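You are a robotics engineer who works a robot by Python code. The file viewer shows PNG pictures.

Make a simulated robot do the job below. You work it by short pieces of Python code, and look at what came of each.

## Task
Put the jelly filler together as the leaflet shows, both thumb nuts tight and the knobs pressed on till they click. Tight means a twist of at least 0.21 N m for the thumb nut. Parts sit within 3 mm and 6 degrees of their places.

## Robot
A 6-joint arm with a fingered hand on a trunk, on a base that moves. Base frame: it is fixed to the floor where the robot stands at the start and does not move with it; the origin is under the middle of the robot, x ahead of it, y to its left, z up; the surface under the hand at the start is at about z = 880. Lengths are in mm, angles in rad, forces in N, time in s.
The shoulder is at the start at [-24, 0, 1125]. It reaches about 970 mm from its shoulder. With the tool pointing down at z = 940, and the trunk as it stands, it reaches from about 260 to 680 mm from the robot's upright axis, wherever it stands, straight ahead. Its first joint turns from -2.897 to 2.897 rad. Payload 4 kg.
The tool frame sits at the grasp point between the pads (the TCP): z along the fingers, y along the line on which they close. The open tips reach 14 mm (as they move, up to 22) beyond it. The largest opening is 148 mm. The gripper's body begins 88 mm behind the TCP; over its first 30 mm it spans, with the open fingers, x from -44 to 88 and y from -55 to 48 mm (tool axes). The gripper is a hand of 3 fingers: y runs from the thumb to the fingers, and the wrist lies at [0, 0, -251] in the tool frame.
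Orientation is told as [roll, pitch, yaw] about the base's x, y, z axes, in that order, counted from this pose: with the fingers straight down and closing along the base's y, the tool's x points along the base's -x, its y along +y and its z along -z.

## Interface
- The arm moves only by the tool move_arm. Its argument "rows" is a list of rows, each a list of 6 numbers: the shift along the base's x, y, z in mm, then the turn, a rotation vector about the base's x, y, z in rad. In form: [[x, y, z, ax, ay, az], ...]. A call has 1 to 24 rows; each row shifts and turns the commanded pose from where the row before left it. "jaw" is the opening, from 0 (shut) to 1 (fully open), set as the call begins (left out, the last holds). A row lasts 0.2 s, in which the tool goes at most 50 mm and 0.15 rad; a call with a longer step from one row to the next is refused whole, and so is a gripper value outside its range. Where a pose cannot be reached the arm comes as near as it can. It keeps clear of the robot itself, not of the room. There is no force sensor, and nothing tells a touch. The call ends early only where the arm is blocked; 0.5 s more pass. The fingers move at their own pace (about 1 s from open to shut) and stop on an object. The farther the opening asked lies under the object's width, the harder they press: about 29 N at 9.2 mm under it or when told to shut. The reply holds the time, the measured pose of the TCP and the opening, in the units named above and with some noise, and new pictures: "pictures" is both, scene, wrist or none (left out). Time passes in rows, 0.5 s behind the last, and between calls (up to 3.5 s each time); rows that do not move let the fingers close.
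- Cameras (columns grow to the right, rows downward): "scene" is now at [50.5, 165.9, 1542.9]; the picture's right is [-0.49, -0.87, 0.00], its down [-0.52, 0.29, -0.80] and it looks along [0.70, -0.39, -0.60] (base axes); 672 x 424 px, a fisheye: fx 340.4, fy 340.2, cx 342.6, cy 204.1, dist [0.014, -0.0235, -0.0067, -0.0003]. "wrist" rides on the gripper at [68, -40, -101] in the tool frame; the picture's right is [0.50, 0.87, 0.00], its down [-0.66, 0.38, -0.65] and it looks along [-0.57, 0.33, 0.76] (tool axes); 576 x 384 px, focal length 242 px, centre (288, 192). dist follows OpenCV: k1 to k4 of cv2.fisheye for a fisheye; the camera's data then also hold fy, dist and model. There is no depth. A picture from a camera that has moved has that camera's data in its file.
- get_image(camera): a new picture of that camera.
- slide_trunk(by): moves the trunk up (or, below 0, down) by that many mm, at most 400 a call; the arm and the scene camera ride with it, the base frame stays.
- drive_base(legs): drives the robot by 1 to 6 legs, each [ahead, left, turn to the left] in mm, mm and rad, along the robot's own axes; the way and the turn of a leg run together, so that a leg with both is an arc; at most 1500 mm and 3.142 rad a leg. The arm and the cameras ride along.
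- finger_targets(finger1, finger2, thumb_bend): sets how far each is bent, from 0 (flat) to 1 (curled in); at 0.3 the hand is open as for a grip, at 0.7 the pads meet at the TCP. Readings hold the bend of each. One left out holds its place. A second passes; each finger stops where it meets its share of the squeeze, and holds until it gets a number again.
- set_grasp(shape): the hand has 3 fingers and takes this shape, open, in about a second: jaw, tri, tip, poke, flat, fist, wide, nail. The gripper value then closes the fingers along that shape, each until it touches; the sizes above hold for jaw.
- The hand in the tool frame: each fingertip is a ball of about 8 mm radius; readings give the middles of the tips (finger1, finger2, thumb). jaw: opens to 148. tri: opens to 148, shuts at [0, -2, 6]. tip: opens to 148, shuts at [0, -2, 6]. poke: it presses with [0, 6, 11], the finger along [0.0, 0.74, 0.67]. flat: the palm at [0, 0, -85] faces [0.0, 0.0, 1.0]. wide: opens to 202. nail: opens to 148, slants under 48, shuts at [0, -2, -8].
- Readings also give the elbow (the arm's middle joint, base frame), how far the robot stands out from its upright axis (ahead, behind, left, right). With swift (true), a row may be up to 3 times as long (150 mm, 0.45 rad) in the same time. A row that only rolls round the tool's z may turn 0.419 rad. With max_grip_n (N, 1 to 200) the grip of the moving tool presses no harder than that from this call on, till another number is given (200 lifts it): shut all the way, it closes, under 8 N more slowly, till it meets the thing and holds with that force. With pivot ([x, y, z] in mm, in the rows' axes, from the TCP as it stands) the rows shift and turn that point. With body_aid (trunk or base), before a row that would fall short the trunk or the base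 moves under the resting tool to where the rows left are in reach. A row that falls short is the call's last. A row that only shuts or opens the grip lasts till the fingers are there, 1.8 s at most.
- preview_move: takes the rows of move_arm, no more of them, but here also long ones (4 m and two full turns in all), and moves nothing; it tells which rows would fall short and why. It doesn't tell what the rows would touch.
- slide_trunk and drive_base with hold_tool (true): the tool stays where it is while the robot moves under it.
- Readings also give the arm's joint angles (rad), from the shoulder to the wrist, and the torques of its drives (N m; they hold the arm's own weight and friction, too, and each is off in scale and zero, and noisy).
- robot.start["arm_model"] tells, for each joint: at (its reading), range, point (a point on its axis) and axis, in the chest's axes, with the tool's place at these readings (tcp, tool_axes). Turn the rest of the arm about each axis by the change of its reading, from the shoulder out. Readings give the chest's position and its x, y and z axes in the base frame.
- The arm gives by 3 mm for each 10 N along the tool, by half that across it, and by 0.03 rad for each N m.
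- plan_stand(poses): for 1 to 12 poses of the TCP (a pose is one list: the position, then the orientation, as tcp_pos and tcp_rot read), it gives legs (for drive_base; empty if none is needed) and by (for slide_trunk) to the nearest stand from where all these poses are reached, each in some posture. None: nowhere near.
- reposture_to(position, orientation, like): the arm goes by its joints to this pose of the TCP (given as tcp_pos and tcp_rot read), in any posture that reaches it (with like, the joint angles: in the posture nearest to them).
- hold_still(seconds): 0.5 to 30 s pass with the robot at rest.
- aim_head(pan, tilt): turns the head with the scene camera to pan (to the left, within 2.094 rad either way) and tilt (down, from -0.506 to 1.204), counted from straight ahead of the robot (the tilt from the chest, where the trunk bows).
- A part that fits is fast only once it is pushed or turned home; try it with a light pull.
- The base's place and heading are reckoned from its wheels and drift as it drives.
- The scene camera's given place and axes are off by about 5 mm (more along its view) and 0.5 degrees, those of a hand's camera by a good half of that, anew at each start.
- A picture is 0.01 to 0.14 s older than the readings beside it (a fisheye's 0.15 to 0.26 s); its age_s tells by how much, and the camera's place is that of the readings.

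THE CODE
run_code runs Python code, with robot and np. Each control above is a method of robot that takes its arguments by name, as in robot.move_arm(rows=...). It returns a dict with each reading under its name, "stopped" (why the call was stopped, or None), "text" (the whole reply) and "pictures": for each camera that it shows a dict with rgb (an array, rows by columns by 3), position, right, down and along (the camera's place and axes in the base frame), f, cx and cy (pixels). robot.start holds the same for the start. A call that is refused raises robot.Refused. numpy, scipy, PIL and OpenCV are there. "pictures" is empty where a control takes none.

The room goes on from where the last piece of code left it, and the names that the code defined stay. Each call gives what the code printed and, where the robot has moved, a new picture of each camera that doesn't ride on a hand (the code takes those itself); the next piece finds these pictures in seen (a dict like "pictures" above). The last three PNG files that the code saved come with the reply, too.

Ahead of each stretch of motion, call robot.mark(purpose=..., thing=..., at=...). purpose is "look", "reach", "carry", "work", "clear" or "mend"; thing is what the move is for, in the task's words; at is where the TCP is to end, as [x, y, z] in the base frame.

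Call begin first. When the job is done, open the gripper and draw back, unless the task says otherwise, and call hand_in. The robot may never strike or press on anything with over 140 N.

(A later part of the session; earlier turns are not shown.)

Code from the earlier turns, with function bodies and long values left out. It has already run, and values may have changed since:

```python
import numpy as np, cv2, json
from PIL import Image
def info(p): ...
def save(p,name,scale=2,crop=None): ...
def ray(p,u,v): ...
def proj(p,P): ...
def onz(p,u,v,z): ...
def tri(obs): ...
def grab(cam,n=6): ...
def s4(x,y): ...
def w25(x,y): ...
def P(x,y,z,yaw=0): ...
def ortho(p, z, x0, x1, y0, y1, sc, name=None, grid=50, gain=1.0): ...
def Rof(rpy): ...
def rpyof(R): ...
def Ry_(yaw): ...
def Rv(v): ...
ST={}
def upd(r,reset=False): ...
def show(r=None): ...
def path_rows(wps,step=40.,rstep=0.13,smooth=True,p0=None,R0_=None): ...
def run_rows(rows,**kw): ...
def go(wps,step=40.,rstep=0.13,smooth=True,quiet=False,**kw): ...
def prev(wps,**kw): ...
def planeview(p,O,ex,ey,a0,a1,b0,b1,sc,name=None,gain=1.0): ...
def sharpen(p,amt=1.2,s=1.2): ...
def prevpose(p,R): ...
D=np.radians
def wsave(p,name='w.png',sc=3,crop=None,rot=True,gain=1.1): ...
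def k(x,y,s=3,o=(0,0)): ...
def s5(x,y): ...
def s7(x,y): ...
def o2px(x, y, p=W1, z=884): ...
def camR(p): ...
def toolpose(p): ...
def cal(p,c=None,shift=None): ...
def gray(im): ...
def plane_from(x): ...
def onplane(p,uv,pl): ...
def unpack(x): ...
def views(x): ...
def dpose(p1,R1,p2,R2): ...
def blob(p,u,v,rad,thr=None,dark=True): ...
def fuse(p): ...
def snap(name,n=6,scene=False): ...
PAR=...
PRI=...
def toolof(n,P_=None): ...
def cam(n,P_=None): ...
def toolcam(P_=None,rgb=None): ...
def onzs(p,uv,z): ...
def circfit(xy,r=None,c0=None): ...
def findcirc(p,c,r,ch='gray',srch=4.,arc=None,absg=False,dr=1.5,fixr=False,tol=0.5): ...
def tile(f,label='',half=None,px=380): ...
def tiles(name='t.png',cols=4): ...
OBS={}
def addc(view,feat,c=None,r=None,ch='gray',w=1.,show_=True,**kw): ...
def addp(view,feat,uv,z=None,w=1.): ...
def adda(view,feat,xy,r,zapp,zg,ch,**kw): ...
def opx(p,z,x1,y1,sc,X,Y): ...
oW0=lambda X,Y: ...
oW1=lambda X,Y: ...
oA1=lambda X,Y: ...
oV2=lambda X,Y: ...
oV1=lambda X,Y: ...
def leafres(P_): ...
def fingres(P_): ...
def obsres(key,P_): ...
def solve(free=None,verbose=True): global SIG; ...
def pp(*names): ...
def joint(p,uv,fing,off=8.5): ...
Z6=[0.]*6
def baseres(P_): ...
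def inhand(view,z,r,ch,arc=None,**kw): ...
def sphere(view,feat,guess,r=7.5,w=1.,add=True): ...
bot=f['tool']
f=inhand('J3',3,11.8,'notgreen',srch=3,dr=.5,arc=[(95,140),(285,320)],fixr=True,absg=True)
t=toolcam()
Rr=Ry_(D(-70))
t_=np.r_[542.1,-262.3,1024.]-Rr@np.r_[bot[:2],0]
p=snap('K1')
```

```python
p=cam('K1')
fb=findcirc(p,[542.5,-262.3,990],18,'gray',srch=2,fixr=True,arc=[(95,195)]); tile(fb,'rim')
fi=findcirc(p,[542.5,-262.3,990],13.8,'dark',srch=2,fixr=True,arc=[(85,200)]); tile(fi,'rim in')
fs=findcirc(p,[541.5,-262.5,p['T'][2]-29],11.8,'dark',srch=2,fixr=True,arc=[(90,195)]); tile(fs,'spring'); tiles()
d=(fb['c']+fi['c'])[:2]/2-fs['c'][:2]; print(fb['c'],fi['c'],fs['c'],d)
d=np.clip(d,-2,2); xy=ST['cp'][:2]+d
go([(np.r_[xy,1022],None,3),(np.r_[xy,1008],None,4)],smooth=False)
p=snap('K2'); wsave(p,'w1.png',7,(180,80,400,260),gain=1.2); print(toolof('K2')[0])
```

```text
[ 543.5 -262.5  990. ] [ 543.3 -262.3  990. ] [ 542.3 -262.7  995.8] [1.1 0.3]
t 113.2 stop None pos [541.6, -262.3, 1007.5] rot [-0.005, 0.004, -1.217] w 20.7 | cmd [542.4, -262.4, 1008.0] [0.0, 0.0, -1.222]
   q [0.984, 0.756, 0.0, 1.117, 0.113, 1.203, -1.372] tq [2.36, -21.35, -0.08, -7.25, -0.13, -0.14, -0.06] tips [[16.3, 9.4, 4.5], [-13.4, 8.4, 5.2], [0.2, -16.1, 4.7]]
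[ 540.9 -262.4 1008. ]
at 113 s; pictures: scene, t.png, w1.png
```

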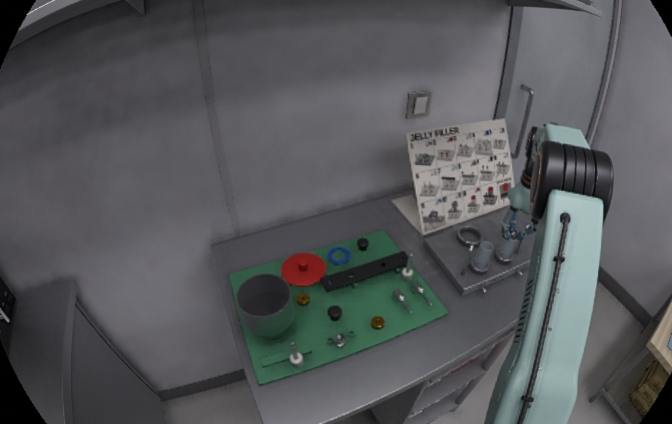

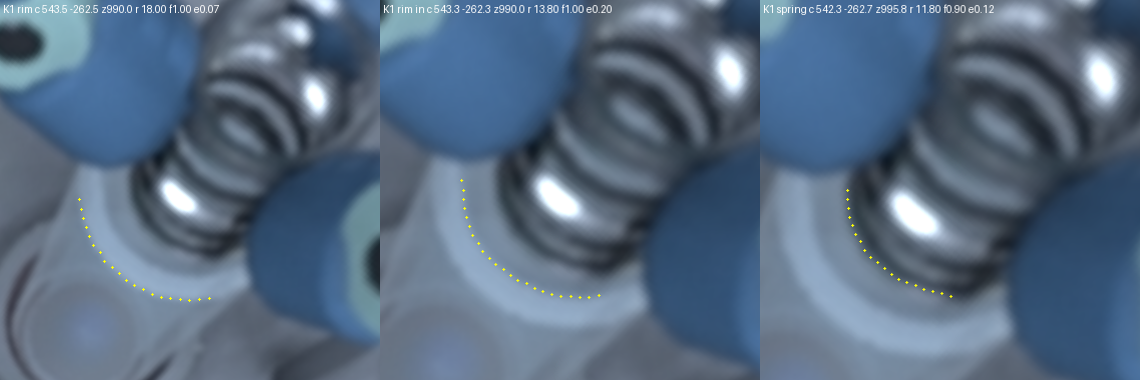

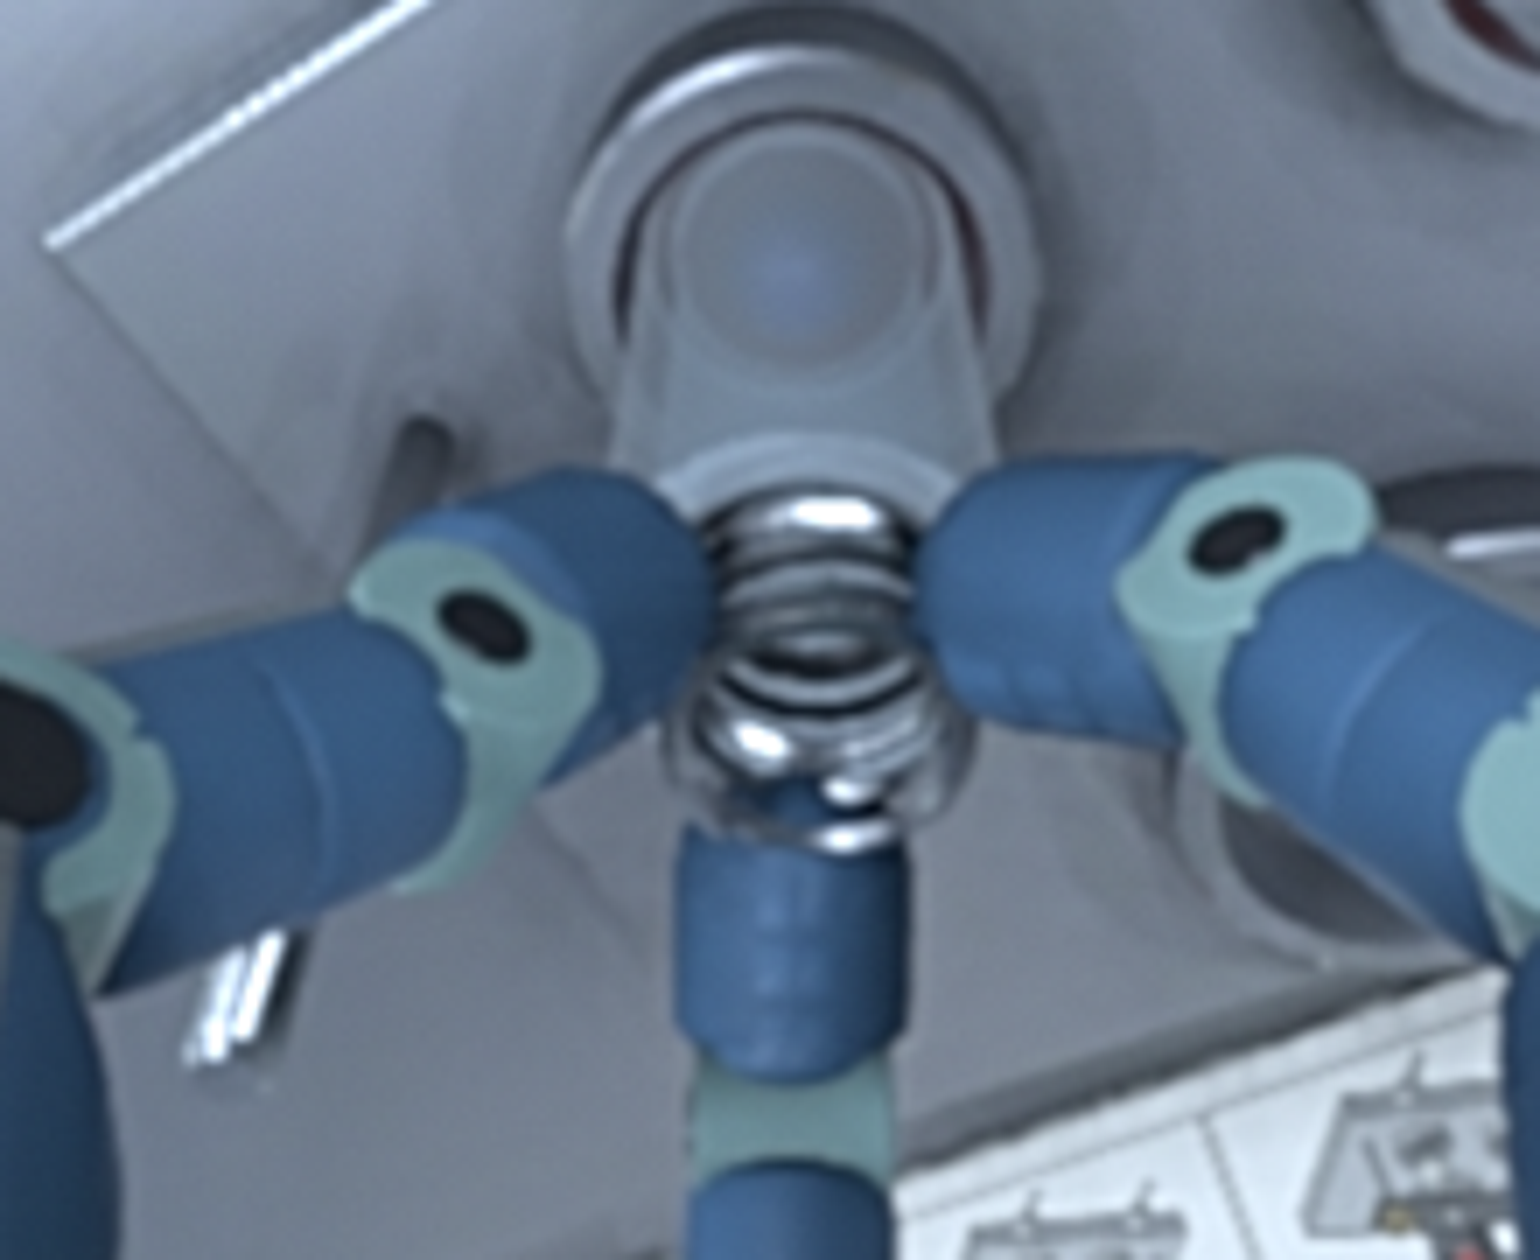

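```python
robot.mark(purpose='clear',thing='the first spring',at=[542,-262.4,1045])
run_rows([Z6],jaw=38/148); show()
go([([542.3,-262.4,1045],None)],step=19)
p=snap('K3'); wsave(p,'w1.png',5,(130,30,450,240),gain=1.2)
addc('K3','barR',ch='gray',srch=2,absg=True,dr=.5,show_=False); solve(); pp('barR')
```

```text
t 114.2 stop None pos [541.7, -262.4, 1007.6] rot [-0.005, 0.004, -1.217] w 40.0 | cmd [542.4, -262.4, 1008.0] [0.0, 0.0, -1.222]
   q [0.984, 0.756, 0.0, 1.117, 0.113, 1.203, -1.372] tq [2.38, -20.75, 0.02, -7.43, -0.1, -0.01, -0.05] tips [[23.1, 14.0, 4.8], [-23.1, 14.4, 6.3], [0.3, -27.3, 4.6]]
t 115.1 stop None pos [541.8, -262.4, 1044.4] rot [-0.005, 0.002, -1.217] w 40.1 | cmd [542.3, -262.4, 1045.0] [0.0, 0.0, -1.222]
   q [0.991, 0.724, 0.0, 1.068, 0.11, 1.281, -1.37] tq [2.68, -21.09, -0.1, -7.07, -0.11, -0.11, -0.07] tips [[23.1, 14.0, 4.8], [-23.1, 14.4, 6.3], [0.3, -27.3, 4.6]]
cost 144.8 worst [(0.8, ('W1', 'pist2top')), (0.8, ('V2', 'pist2top')), (0.8, ('A1', 'pist2top')), (0.7, ('V2', 'plFR'))]
barR      [542.3, -262.31, 990.14, 17.92] +- [0.5, 0.4, 0.8, 0.1]
at 115 s; pictures: scene, w1.png
```

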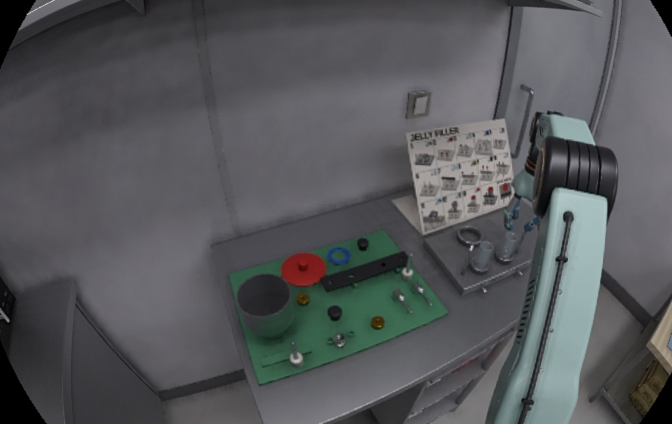

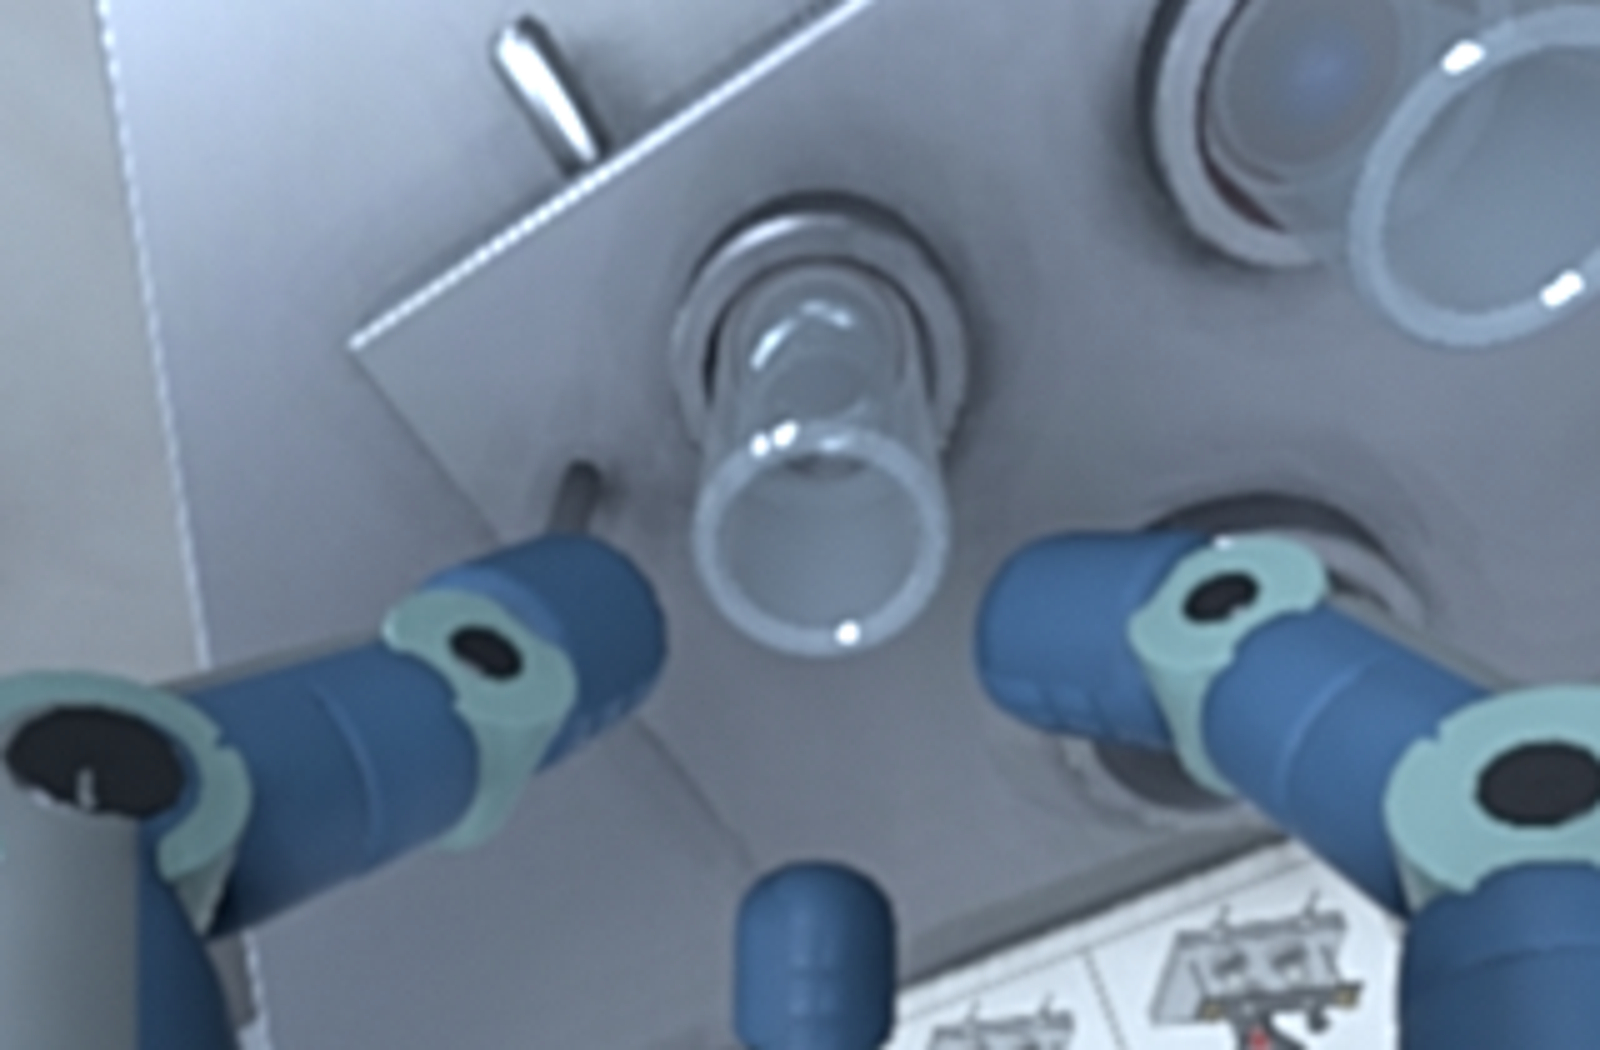

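```python
p=cam('K3'); u=np.r_[PAR['barR'][:2]]-p['position'][:2]; u/=np.linalg.norm(u)
for z in(938,944,950,956): print(z,(proj(p,np.r_[PAR['barR'][:2]+11.8*u,z])-[130,30]+.5)*5)
robot.mark(purpose='reach',thing='the second spring',at=[571,237.5,918])
go([([555,-60,1042],Ry_(D(-45))),([570,215,995],Ry_(D(-10)),45),([571.2,237.7,970],Ry_(D(-8)),25),([571.2,237.7,948],None,12)],step=45)
p=snap('J4'); wsave(p,'w1.png',4,(110,10,470,280),gain=1.3)
ims=[ortho(cam(v),z,550,595,215,260,16,grid=5,gain=1.4) for v,z in(('J4',916),('G1',916))]
big=Image.new('RGB',(1440,720)); [big.paste(im,(720*i,0)) for i,im in enumerate(ims)]; big.save('o1.png'); print(toolof('J4')[0]-ST['cp'])
```

```text
938 [819.4 463.6]
944 [819.6 478.5]
950 [819.8 494.1]
956 [819.9 510.3]
t 118.7 stop None pos [570.2, 237.2, 947.3] rot [-0.001, -0.002, -0.14] w 40.1 | cmd [571.2, 237.7, 948.0] [0.0, 0.0, -0.14]
   q [0.052, 0.23, 0.0, 2.18, 0.01, 0.599, -1.489] tq [-0.17, -11.85, 0.03, -5.65, -0.15, 0.02, -0.07] tips [[23.1, 14.0, 4.8], [-23.1, 14.4, 6.3], [0.3, -27.3, 4.6]]
[-1.5 -0.5 -0.4]
at 119 s; pictures: scene, w1.png, o1.png
```

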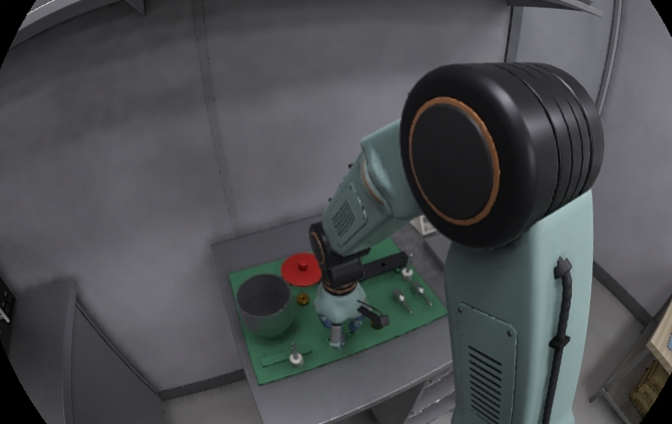

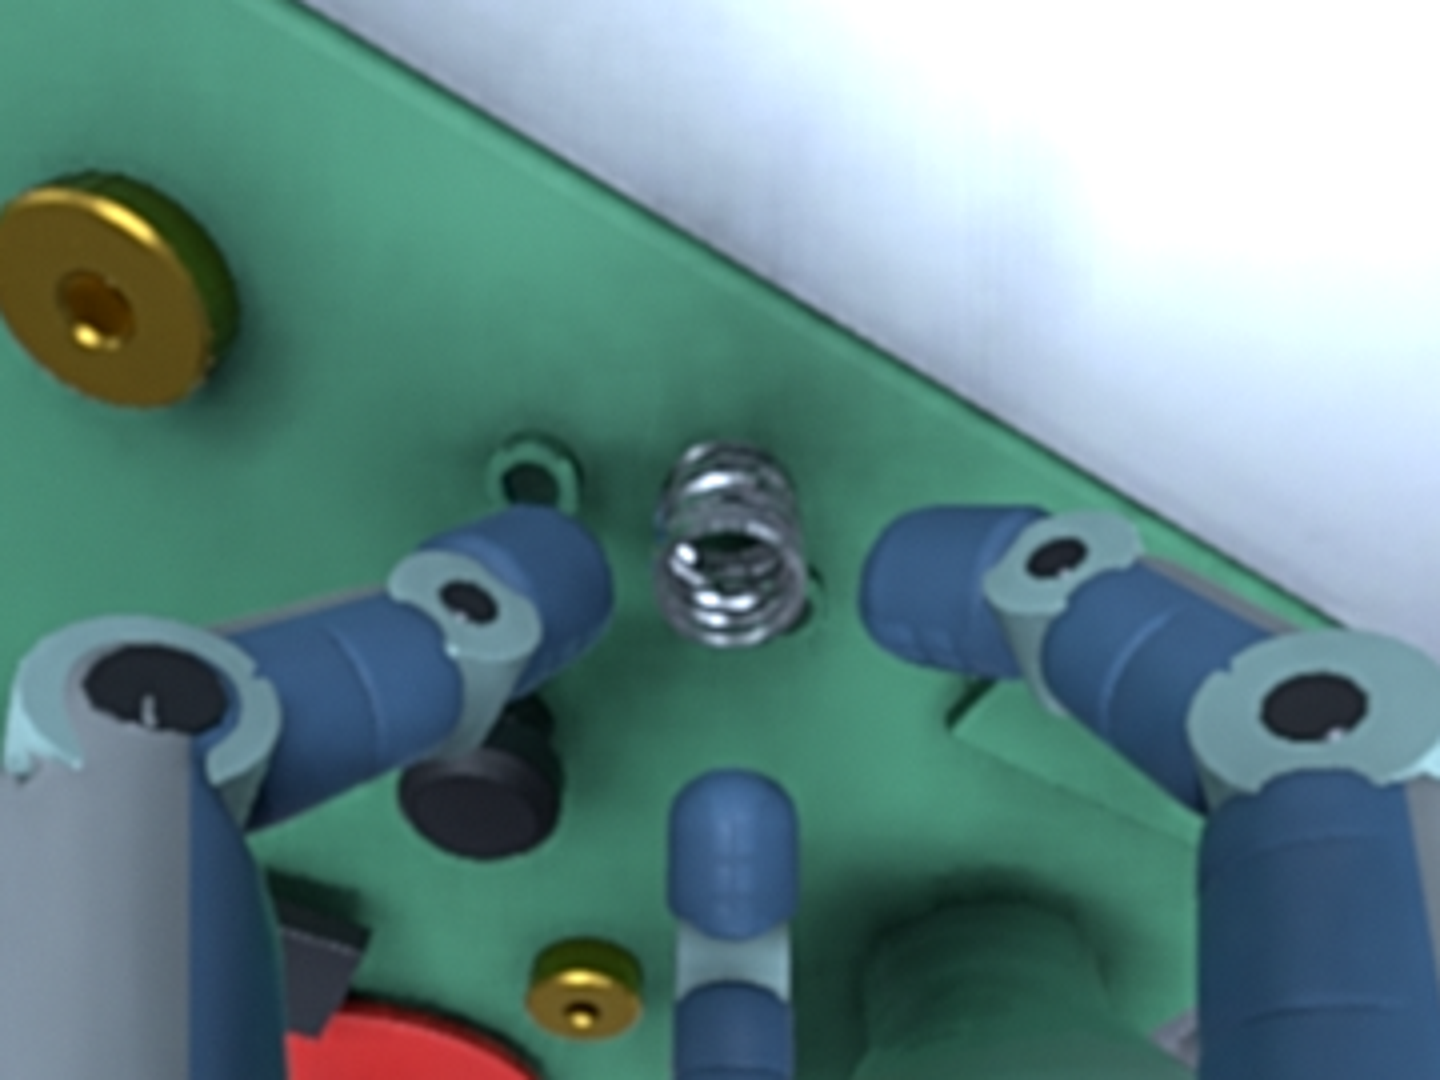

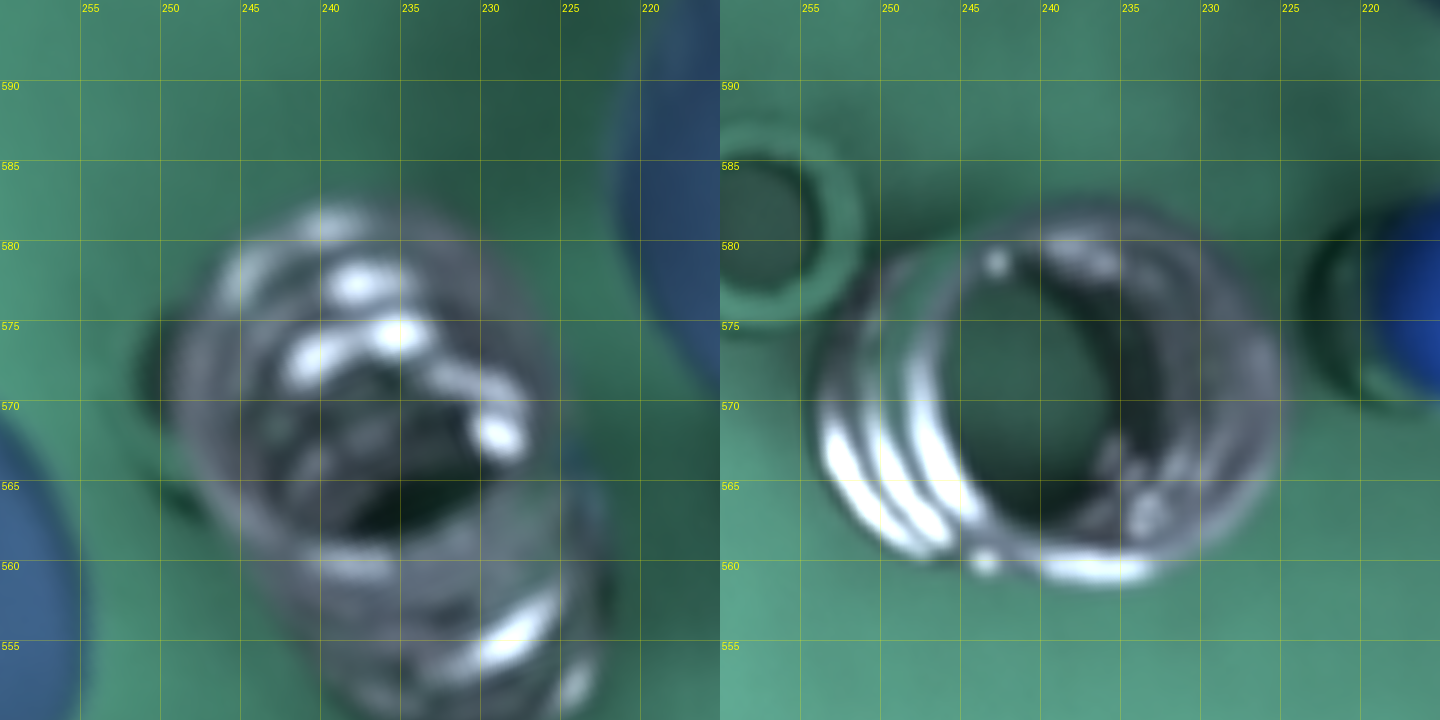

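```python
addc('J4','nut1',ch='red',srch=3,arc=[(-110,10)],w=.5,show_=False)
go([([571.9,237.6,930],None,9),([571.9,237.6,918.7],None,6)],smooth=False)
run_rows([Z6],jaw=18/148); show()
robot.mark(purpose='carry',thing='the second spring',at=[557,-173.4,1008])
go([([571.9,237.6,926],None,8),([571.9,237.6,965],None,20)],smooth=False)
p=snap('J5')
f=inhand('J5',29,11.8,'notgreen',srch=3,dr=.5,arc=[(-20,80)],fixr=True); bot=f['tool']; print(bot)
Rl=Ry_(D(-8)); t_=np.r_[557.9,-173.0,1024.]-Rl@np.r_[np.clip(bot[:2],-2,2),0]
go([([570,200,1010],None),([563,-50,1062],None),([558,-165,1060],None,35),(t_+[0,0,16],Rl,20),(t_,None,8)],step=45)
p=snap('K4'); wsave(p,'w1.png',7,(180,80,400,260),gain=1.2); print(toolof('K4')[0])
fb=findcirc(p,[557,-173.4,990],18,'gray',srch=2,fixr=True,arc=[(155,255)]); tile(fb,'rim')
fi=findcirc(p,[557,-173.4,990],13.8,'dark',srch=2,fixr=True,arc=[(147,262)]); tile(fi,'rim in')
fs=findcirc(p,[557,-173.4,p['T'][2]-29],11.8,'dark',srch=2.5,fixr=True,arc=[(152,257)]); tile(fs,'spring'); tiles()
d=(fb['c']+fi['c'])[:2]/2-fs['c'][:2]; print(fb['c'],fi['c'],fs['c'],d)
```

```text
t 120.1 stop None pos [571.5, 237.1, 918.1] rot [-0.001, -0.002, -0.14] w 40.1 | cmd [571.9, 237.6, 918.7] [0.0, 0.0, -0.14]
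   q [0.052, 0.297, 0.0, 2.19, 0.01, 0.52, -1.491] tq [-0.19, -12.26, -0.12, -4.47, -0.14, -0.13, -0.06] tips [[23.1, 14.0, 4.8], [-23.1, 14.4, 6.3], [0.3, -27.3, 4.6]]
t 121.4 stop None pos [571.4, 237.1, 918.2] rot [-0.001, -0.002, -0.14] w 24.7 | cmd [571.9, 237.6, 918.7] [0.0, 0.0, -0.14]
   q [0.052, 0.297, 0.0, 2.19, 0.01, 0.52, -1.491] tq [0.05, -12.64, -0.4, -4.75, -0.12, -0.04, -0.03] tips [[12.8, 9.1, 4.2], [-13.5, 8.5, 4.1], [-0.2, -17.0, 3.8]]
t 122.5 stop None pos [570.5, 236.4, 965.6] rot [-0.001, -0.002, -0.14] w 24.0 | cmd [571.9, 237.6, 965.0] [0.0, 0.0, -0.14]
   q [0.054, 0.194, 0.0, 2.166, 0.009, 0.648, -1.489] tq [0.2, -11.4, 0.02, -5.31, -0.03, 0.04, -0.08] tips [[13.9, 8.1, 4.4], [-13.5, 8.5, 4.1], [0.0, -17.3, 5.2]]
[ 0.  -0.4 29. ]
t 126.2 stop None pos [556.8, -174.3, 1024.3] rot [0.0, -0.002, -0.14] w 24.0 | cmd [558.0, -172.6, 1024.0] [0.0, 0.0, -0.14]
   q [0.88, 0.548, 0.0, 1.429, 0.115, 1.08, -2.358] tq [2.08, -18.7, 0.35, -6.84, -0.14, -0.17, -0.06] tips [[14.3, 7.2, 4.0], [-14.2, 7.1, 4.4], [-0.3, -19.3, 5.2]]
[ 556.4 -173.8 1024.1]
[ 557.2 -173.2  990. ] [ 557.1 -173.3  990. ] [ 557.4 -174.1  995.1] [-0.3  0.9]
at 126 s; pictures: scene, w1.png, t.png
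```

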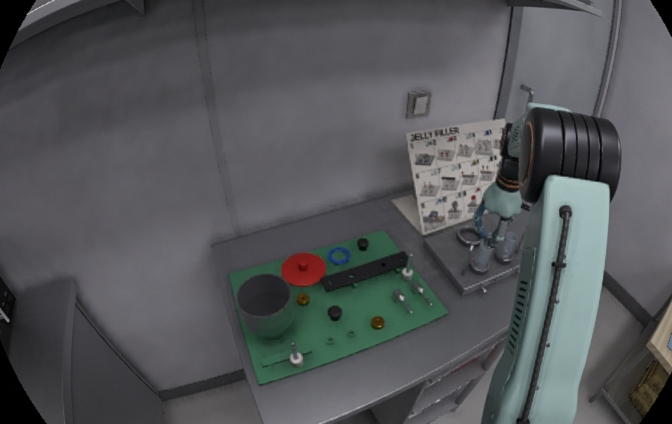

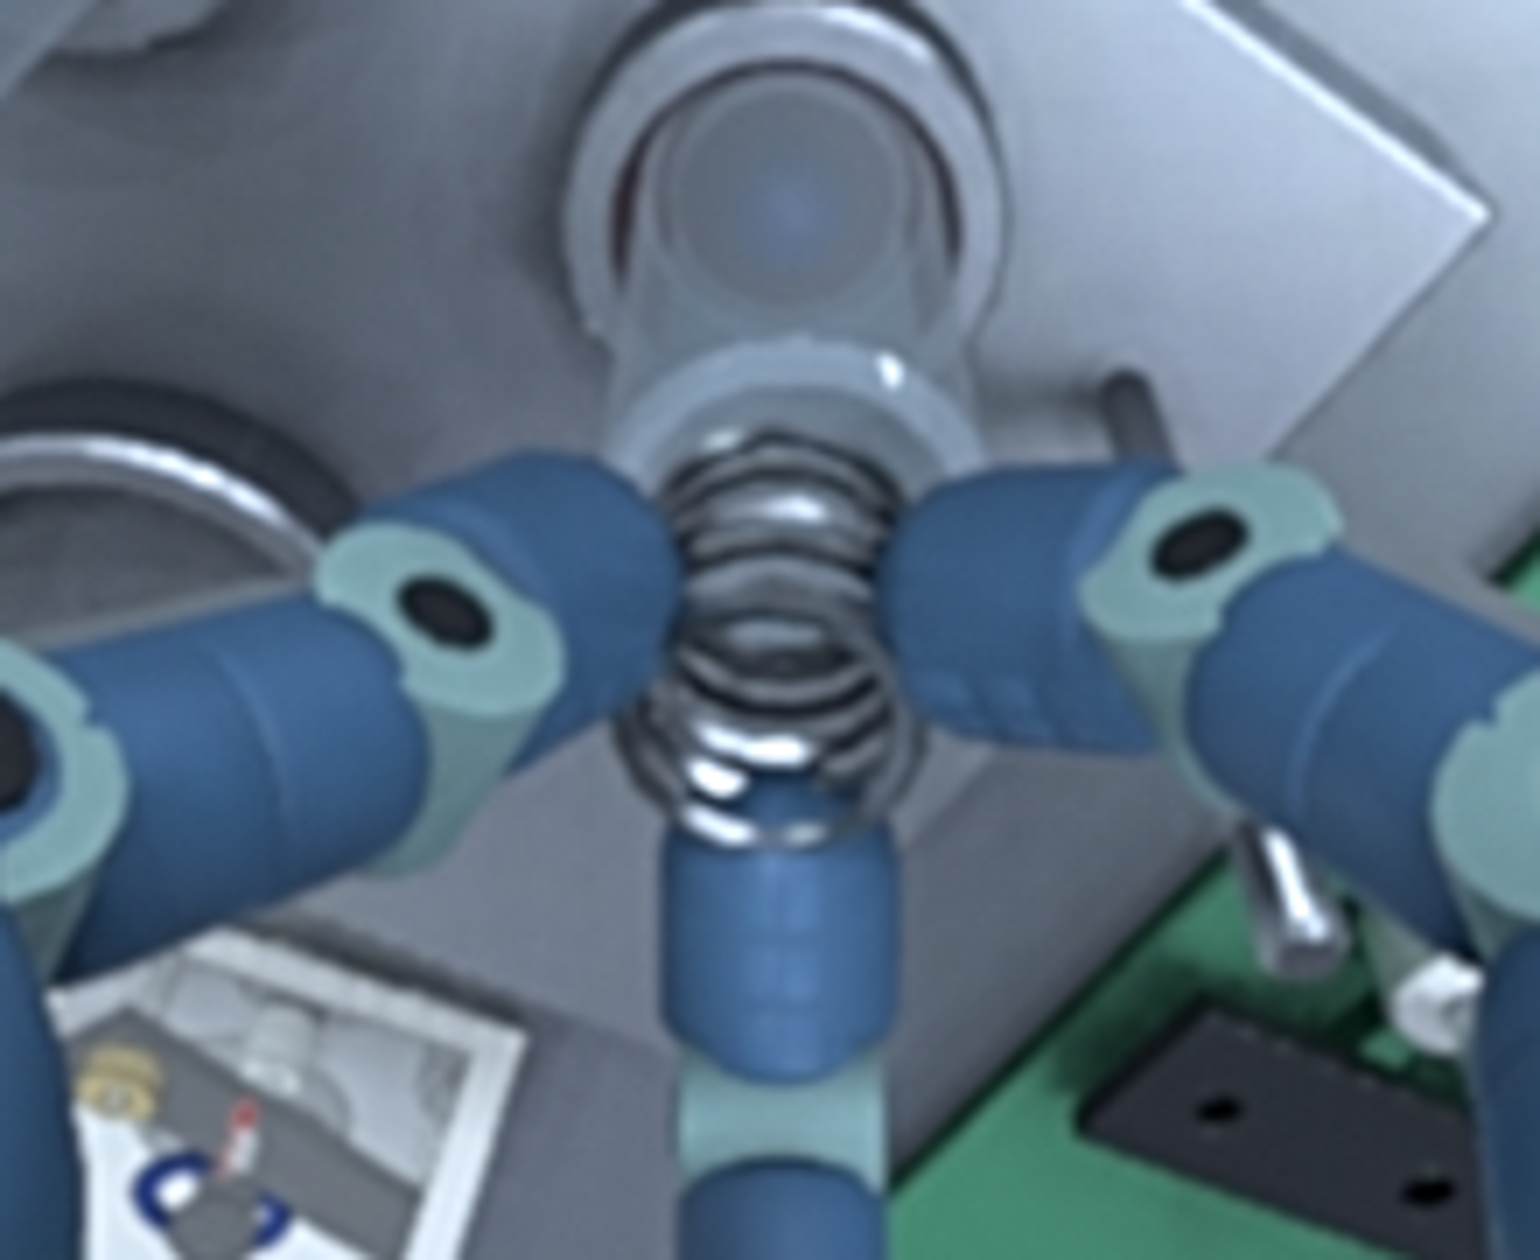

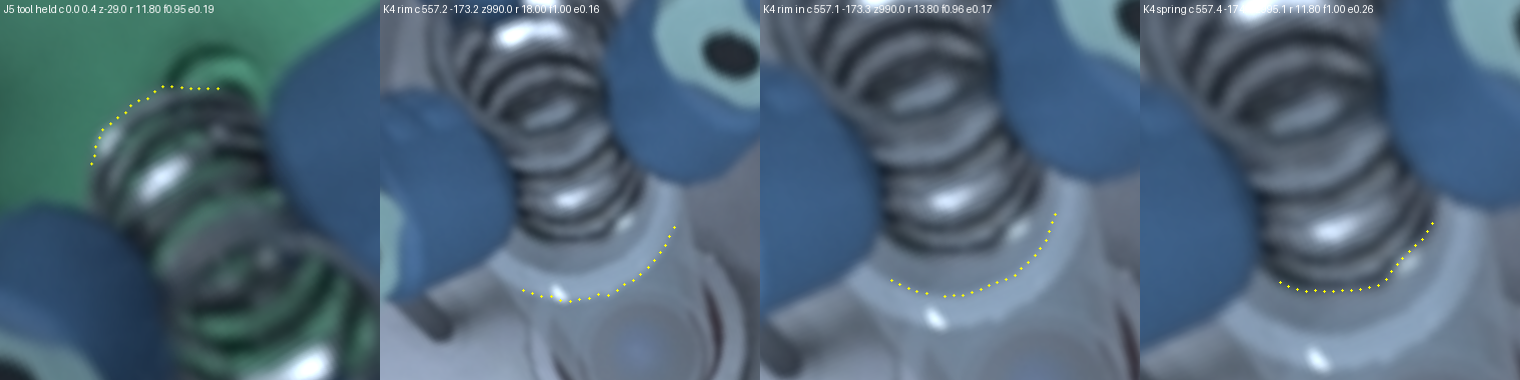

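```python
xy=ST['cp'][:2]+[-.1,.6]
go([(np.r_[xy,1022],None,3),(np.r_[xy,1008],None,4.7)],smooth=False)
ok=abs(ST['p'][2]-1008)<1.6
p=snap('K5'); wsave(p,'w2.png',5,(180,80,400,260),gain=1.2)
if ok:
    robot.mark(purpose='clear',thing='the second spring',at=[557.5,-172.8,1045])
    run_rows([Z6],jaw=36/148); show()
    go([([557.8,-172.6,1045],None)],step=19)
    p=snap('K6'); wsave(p,'w1.png',4,(60,0,520,290),gain=1.2)
    addc('K6','barL',ch='gray',srch=2,absg=True,dr=.5,show_=False); solve(); pp('barL','pist2top')
```

```text
t 127.4 stop None pos [557.0, -172.8, 1008.6] rot [-0.001, -0.002, -0.14] w 24.0 | cmd [557.9, -172.0, 1008.0] [0.0, 0.0, -0.14]
   q [0.874, 0.564, 0.0, 1.449, 0.117, 1.044, -2.358] tq [2.16, -18.49, -0.04, -7.18, -0.11, -0.15, -0.09] tips [[14.3, 7.2, 4.0], [-14.2, 7.1, 4.4], [-0.3, -19.3, 5.2]]
t 128.3 stop None pos [556.8, -172.8, 1008.9] rot [-0.001, -0.002, -0.14] w 36.8 | cmd [557.9, -172.0, 1008.0] [0.0, 0.0, -0.14]
   q [0.874, 0.564, 0.0, 1.45, 0.117, 1.044, -2.358] tq [1.93, -18.55, 0.35, -6.98, -0.11, -0.06, -0.07] tips [[20.9, 12.2, 5.0], [-22.1, 12.2, 5.0], [-0.1, -26.0, 5.1]]
t 129.2 stop None pos [556.2, -172.8, 1045.9] rot [-0.001, -0.002, -0.142] w 37.0 | cmd [557.8, -172.6, 1045.0] [0.0, 0.0, -0.14]
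   q [0.881, 0.524, 0.0, 1.405, 0.113, 1.127, -2.353] tq [1.77, -17.93, -0.04, -7.24, -0.15, 0.03, -0.08] tips [[21.6, 11.7, 6.3], [-22.0, 13.1, 6.0], [-0.1, -26.0, 5.1]]
cost 148.4 worst [(0.8, ('W1', 'pist2top')), (0.8, ('V2', 'pist2top')), (0.8, ('A1', 'pist2top')), (0.7, ('V2', 'plFR'))]
barL      [556.85, -173.38, 989.6, 17.93] +- [0.3, 0.3, 0.7, 0.1]
pist2top  [647.98, -1.9, 976.05] +- [0.6, 0.5, 1.0]
at 129 s; pictures: scene, w2.png, w1.png
```

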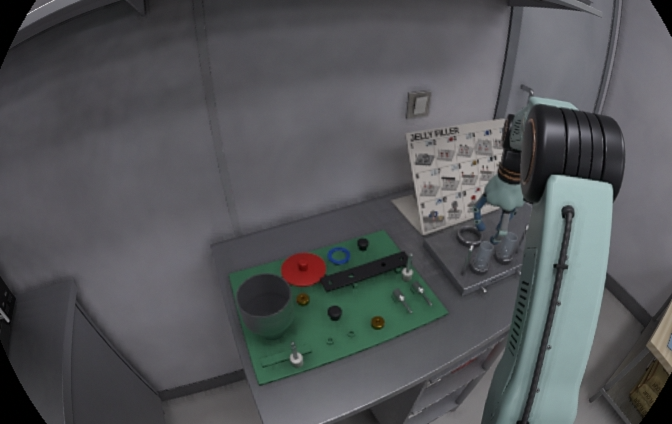

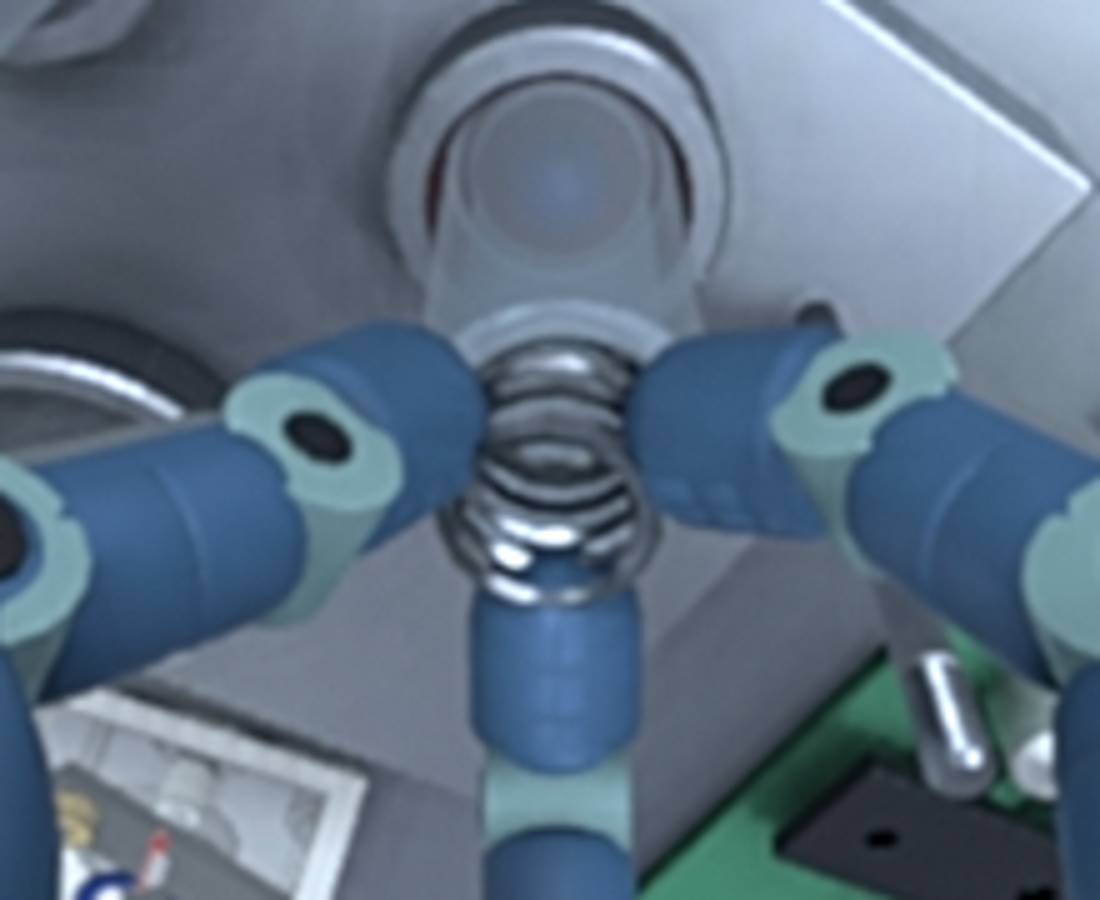

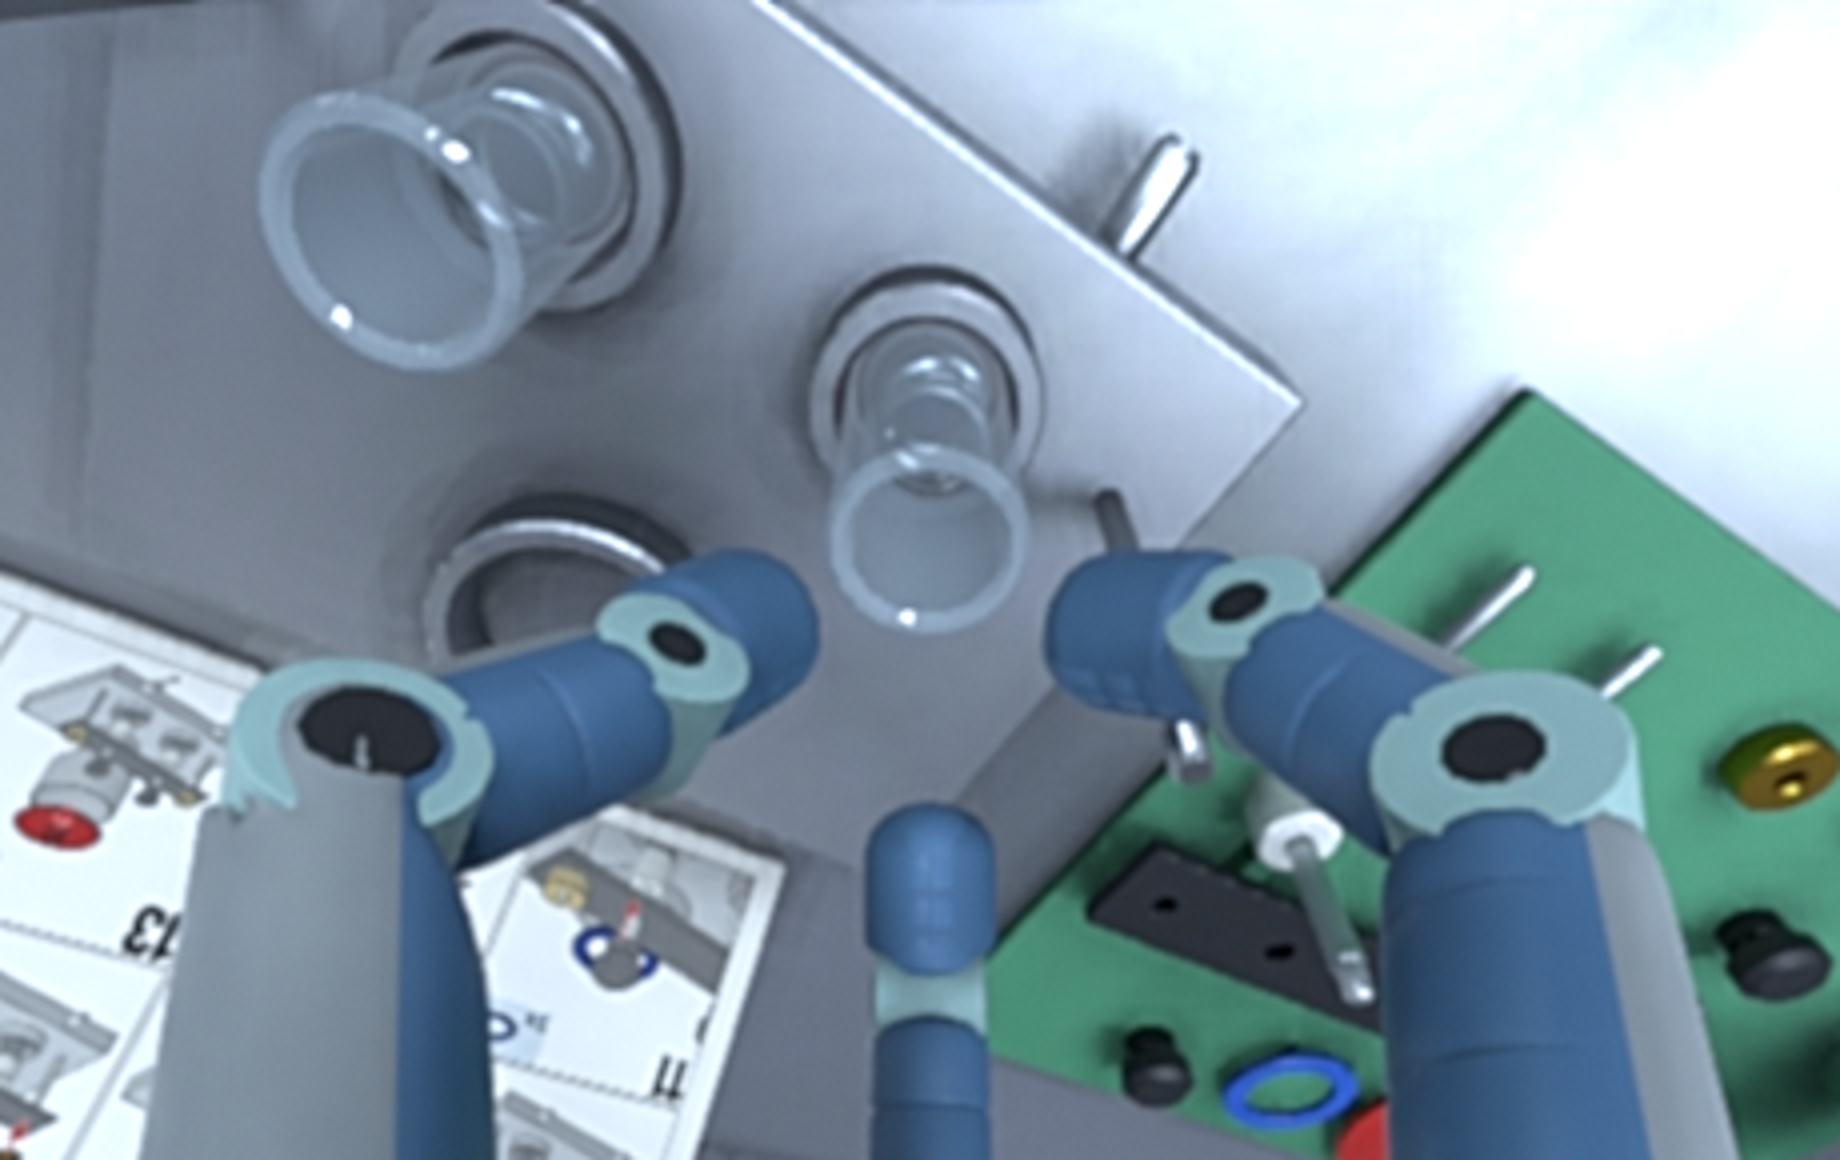

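```python
p=cam('K6'); u=np.r_[PAR['barL'][:2]]-p['position'][:2]; u/=np.linalg.norm(u)
for z in(938,944,950,956): print(z,(proj(p,np.r_[PAR['barL'][:2]+11.8*u,z])-[60,0]+.5)*4)
robot.mark(purpose='reach',thing='the first piston',at=[648,-1.9,958])
go([([640,-15,1035],Ry_(D(-38))),([648.8,-1.2,1005],Ry_(D(-40)),17)],step=36,jaw=28/148)
p=snap('L1'); wsave(p,'w1.png',6,(150,20,430,260),gain=1.2)
```

```text
938 [927.6 482.2]
944 [927.6 494.1]
950 [927.6 506.5]
956 [927.6 519.4]
t 131.1 stop None pos [647.0, -1.6, 1005.0] rot [-0.003, -0.004, -0.701] w 27.5 | cmd [648.8, -1.2, 1005.0] [0.0, 0.0, -0.698]
   q [0.522, 0.449, 0.0, 1.613, 0.075, 0.965, -1.429] tq [1.02, -17.54, 0.12, -6.57, 0.03, -0.15, -0.04] tips [[20.1, 11.0, 6.3], [-19.3, 10.9, 6.4], [0.7, -22.4, 5.6]]
at 131 s; pictures: scene, w1.png
```

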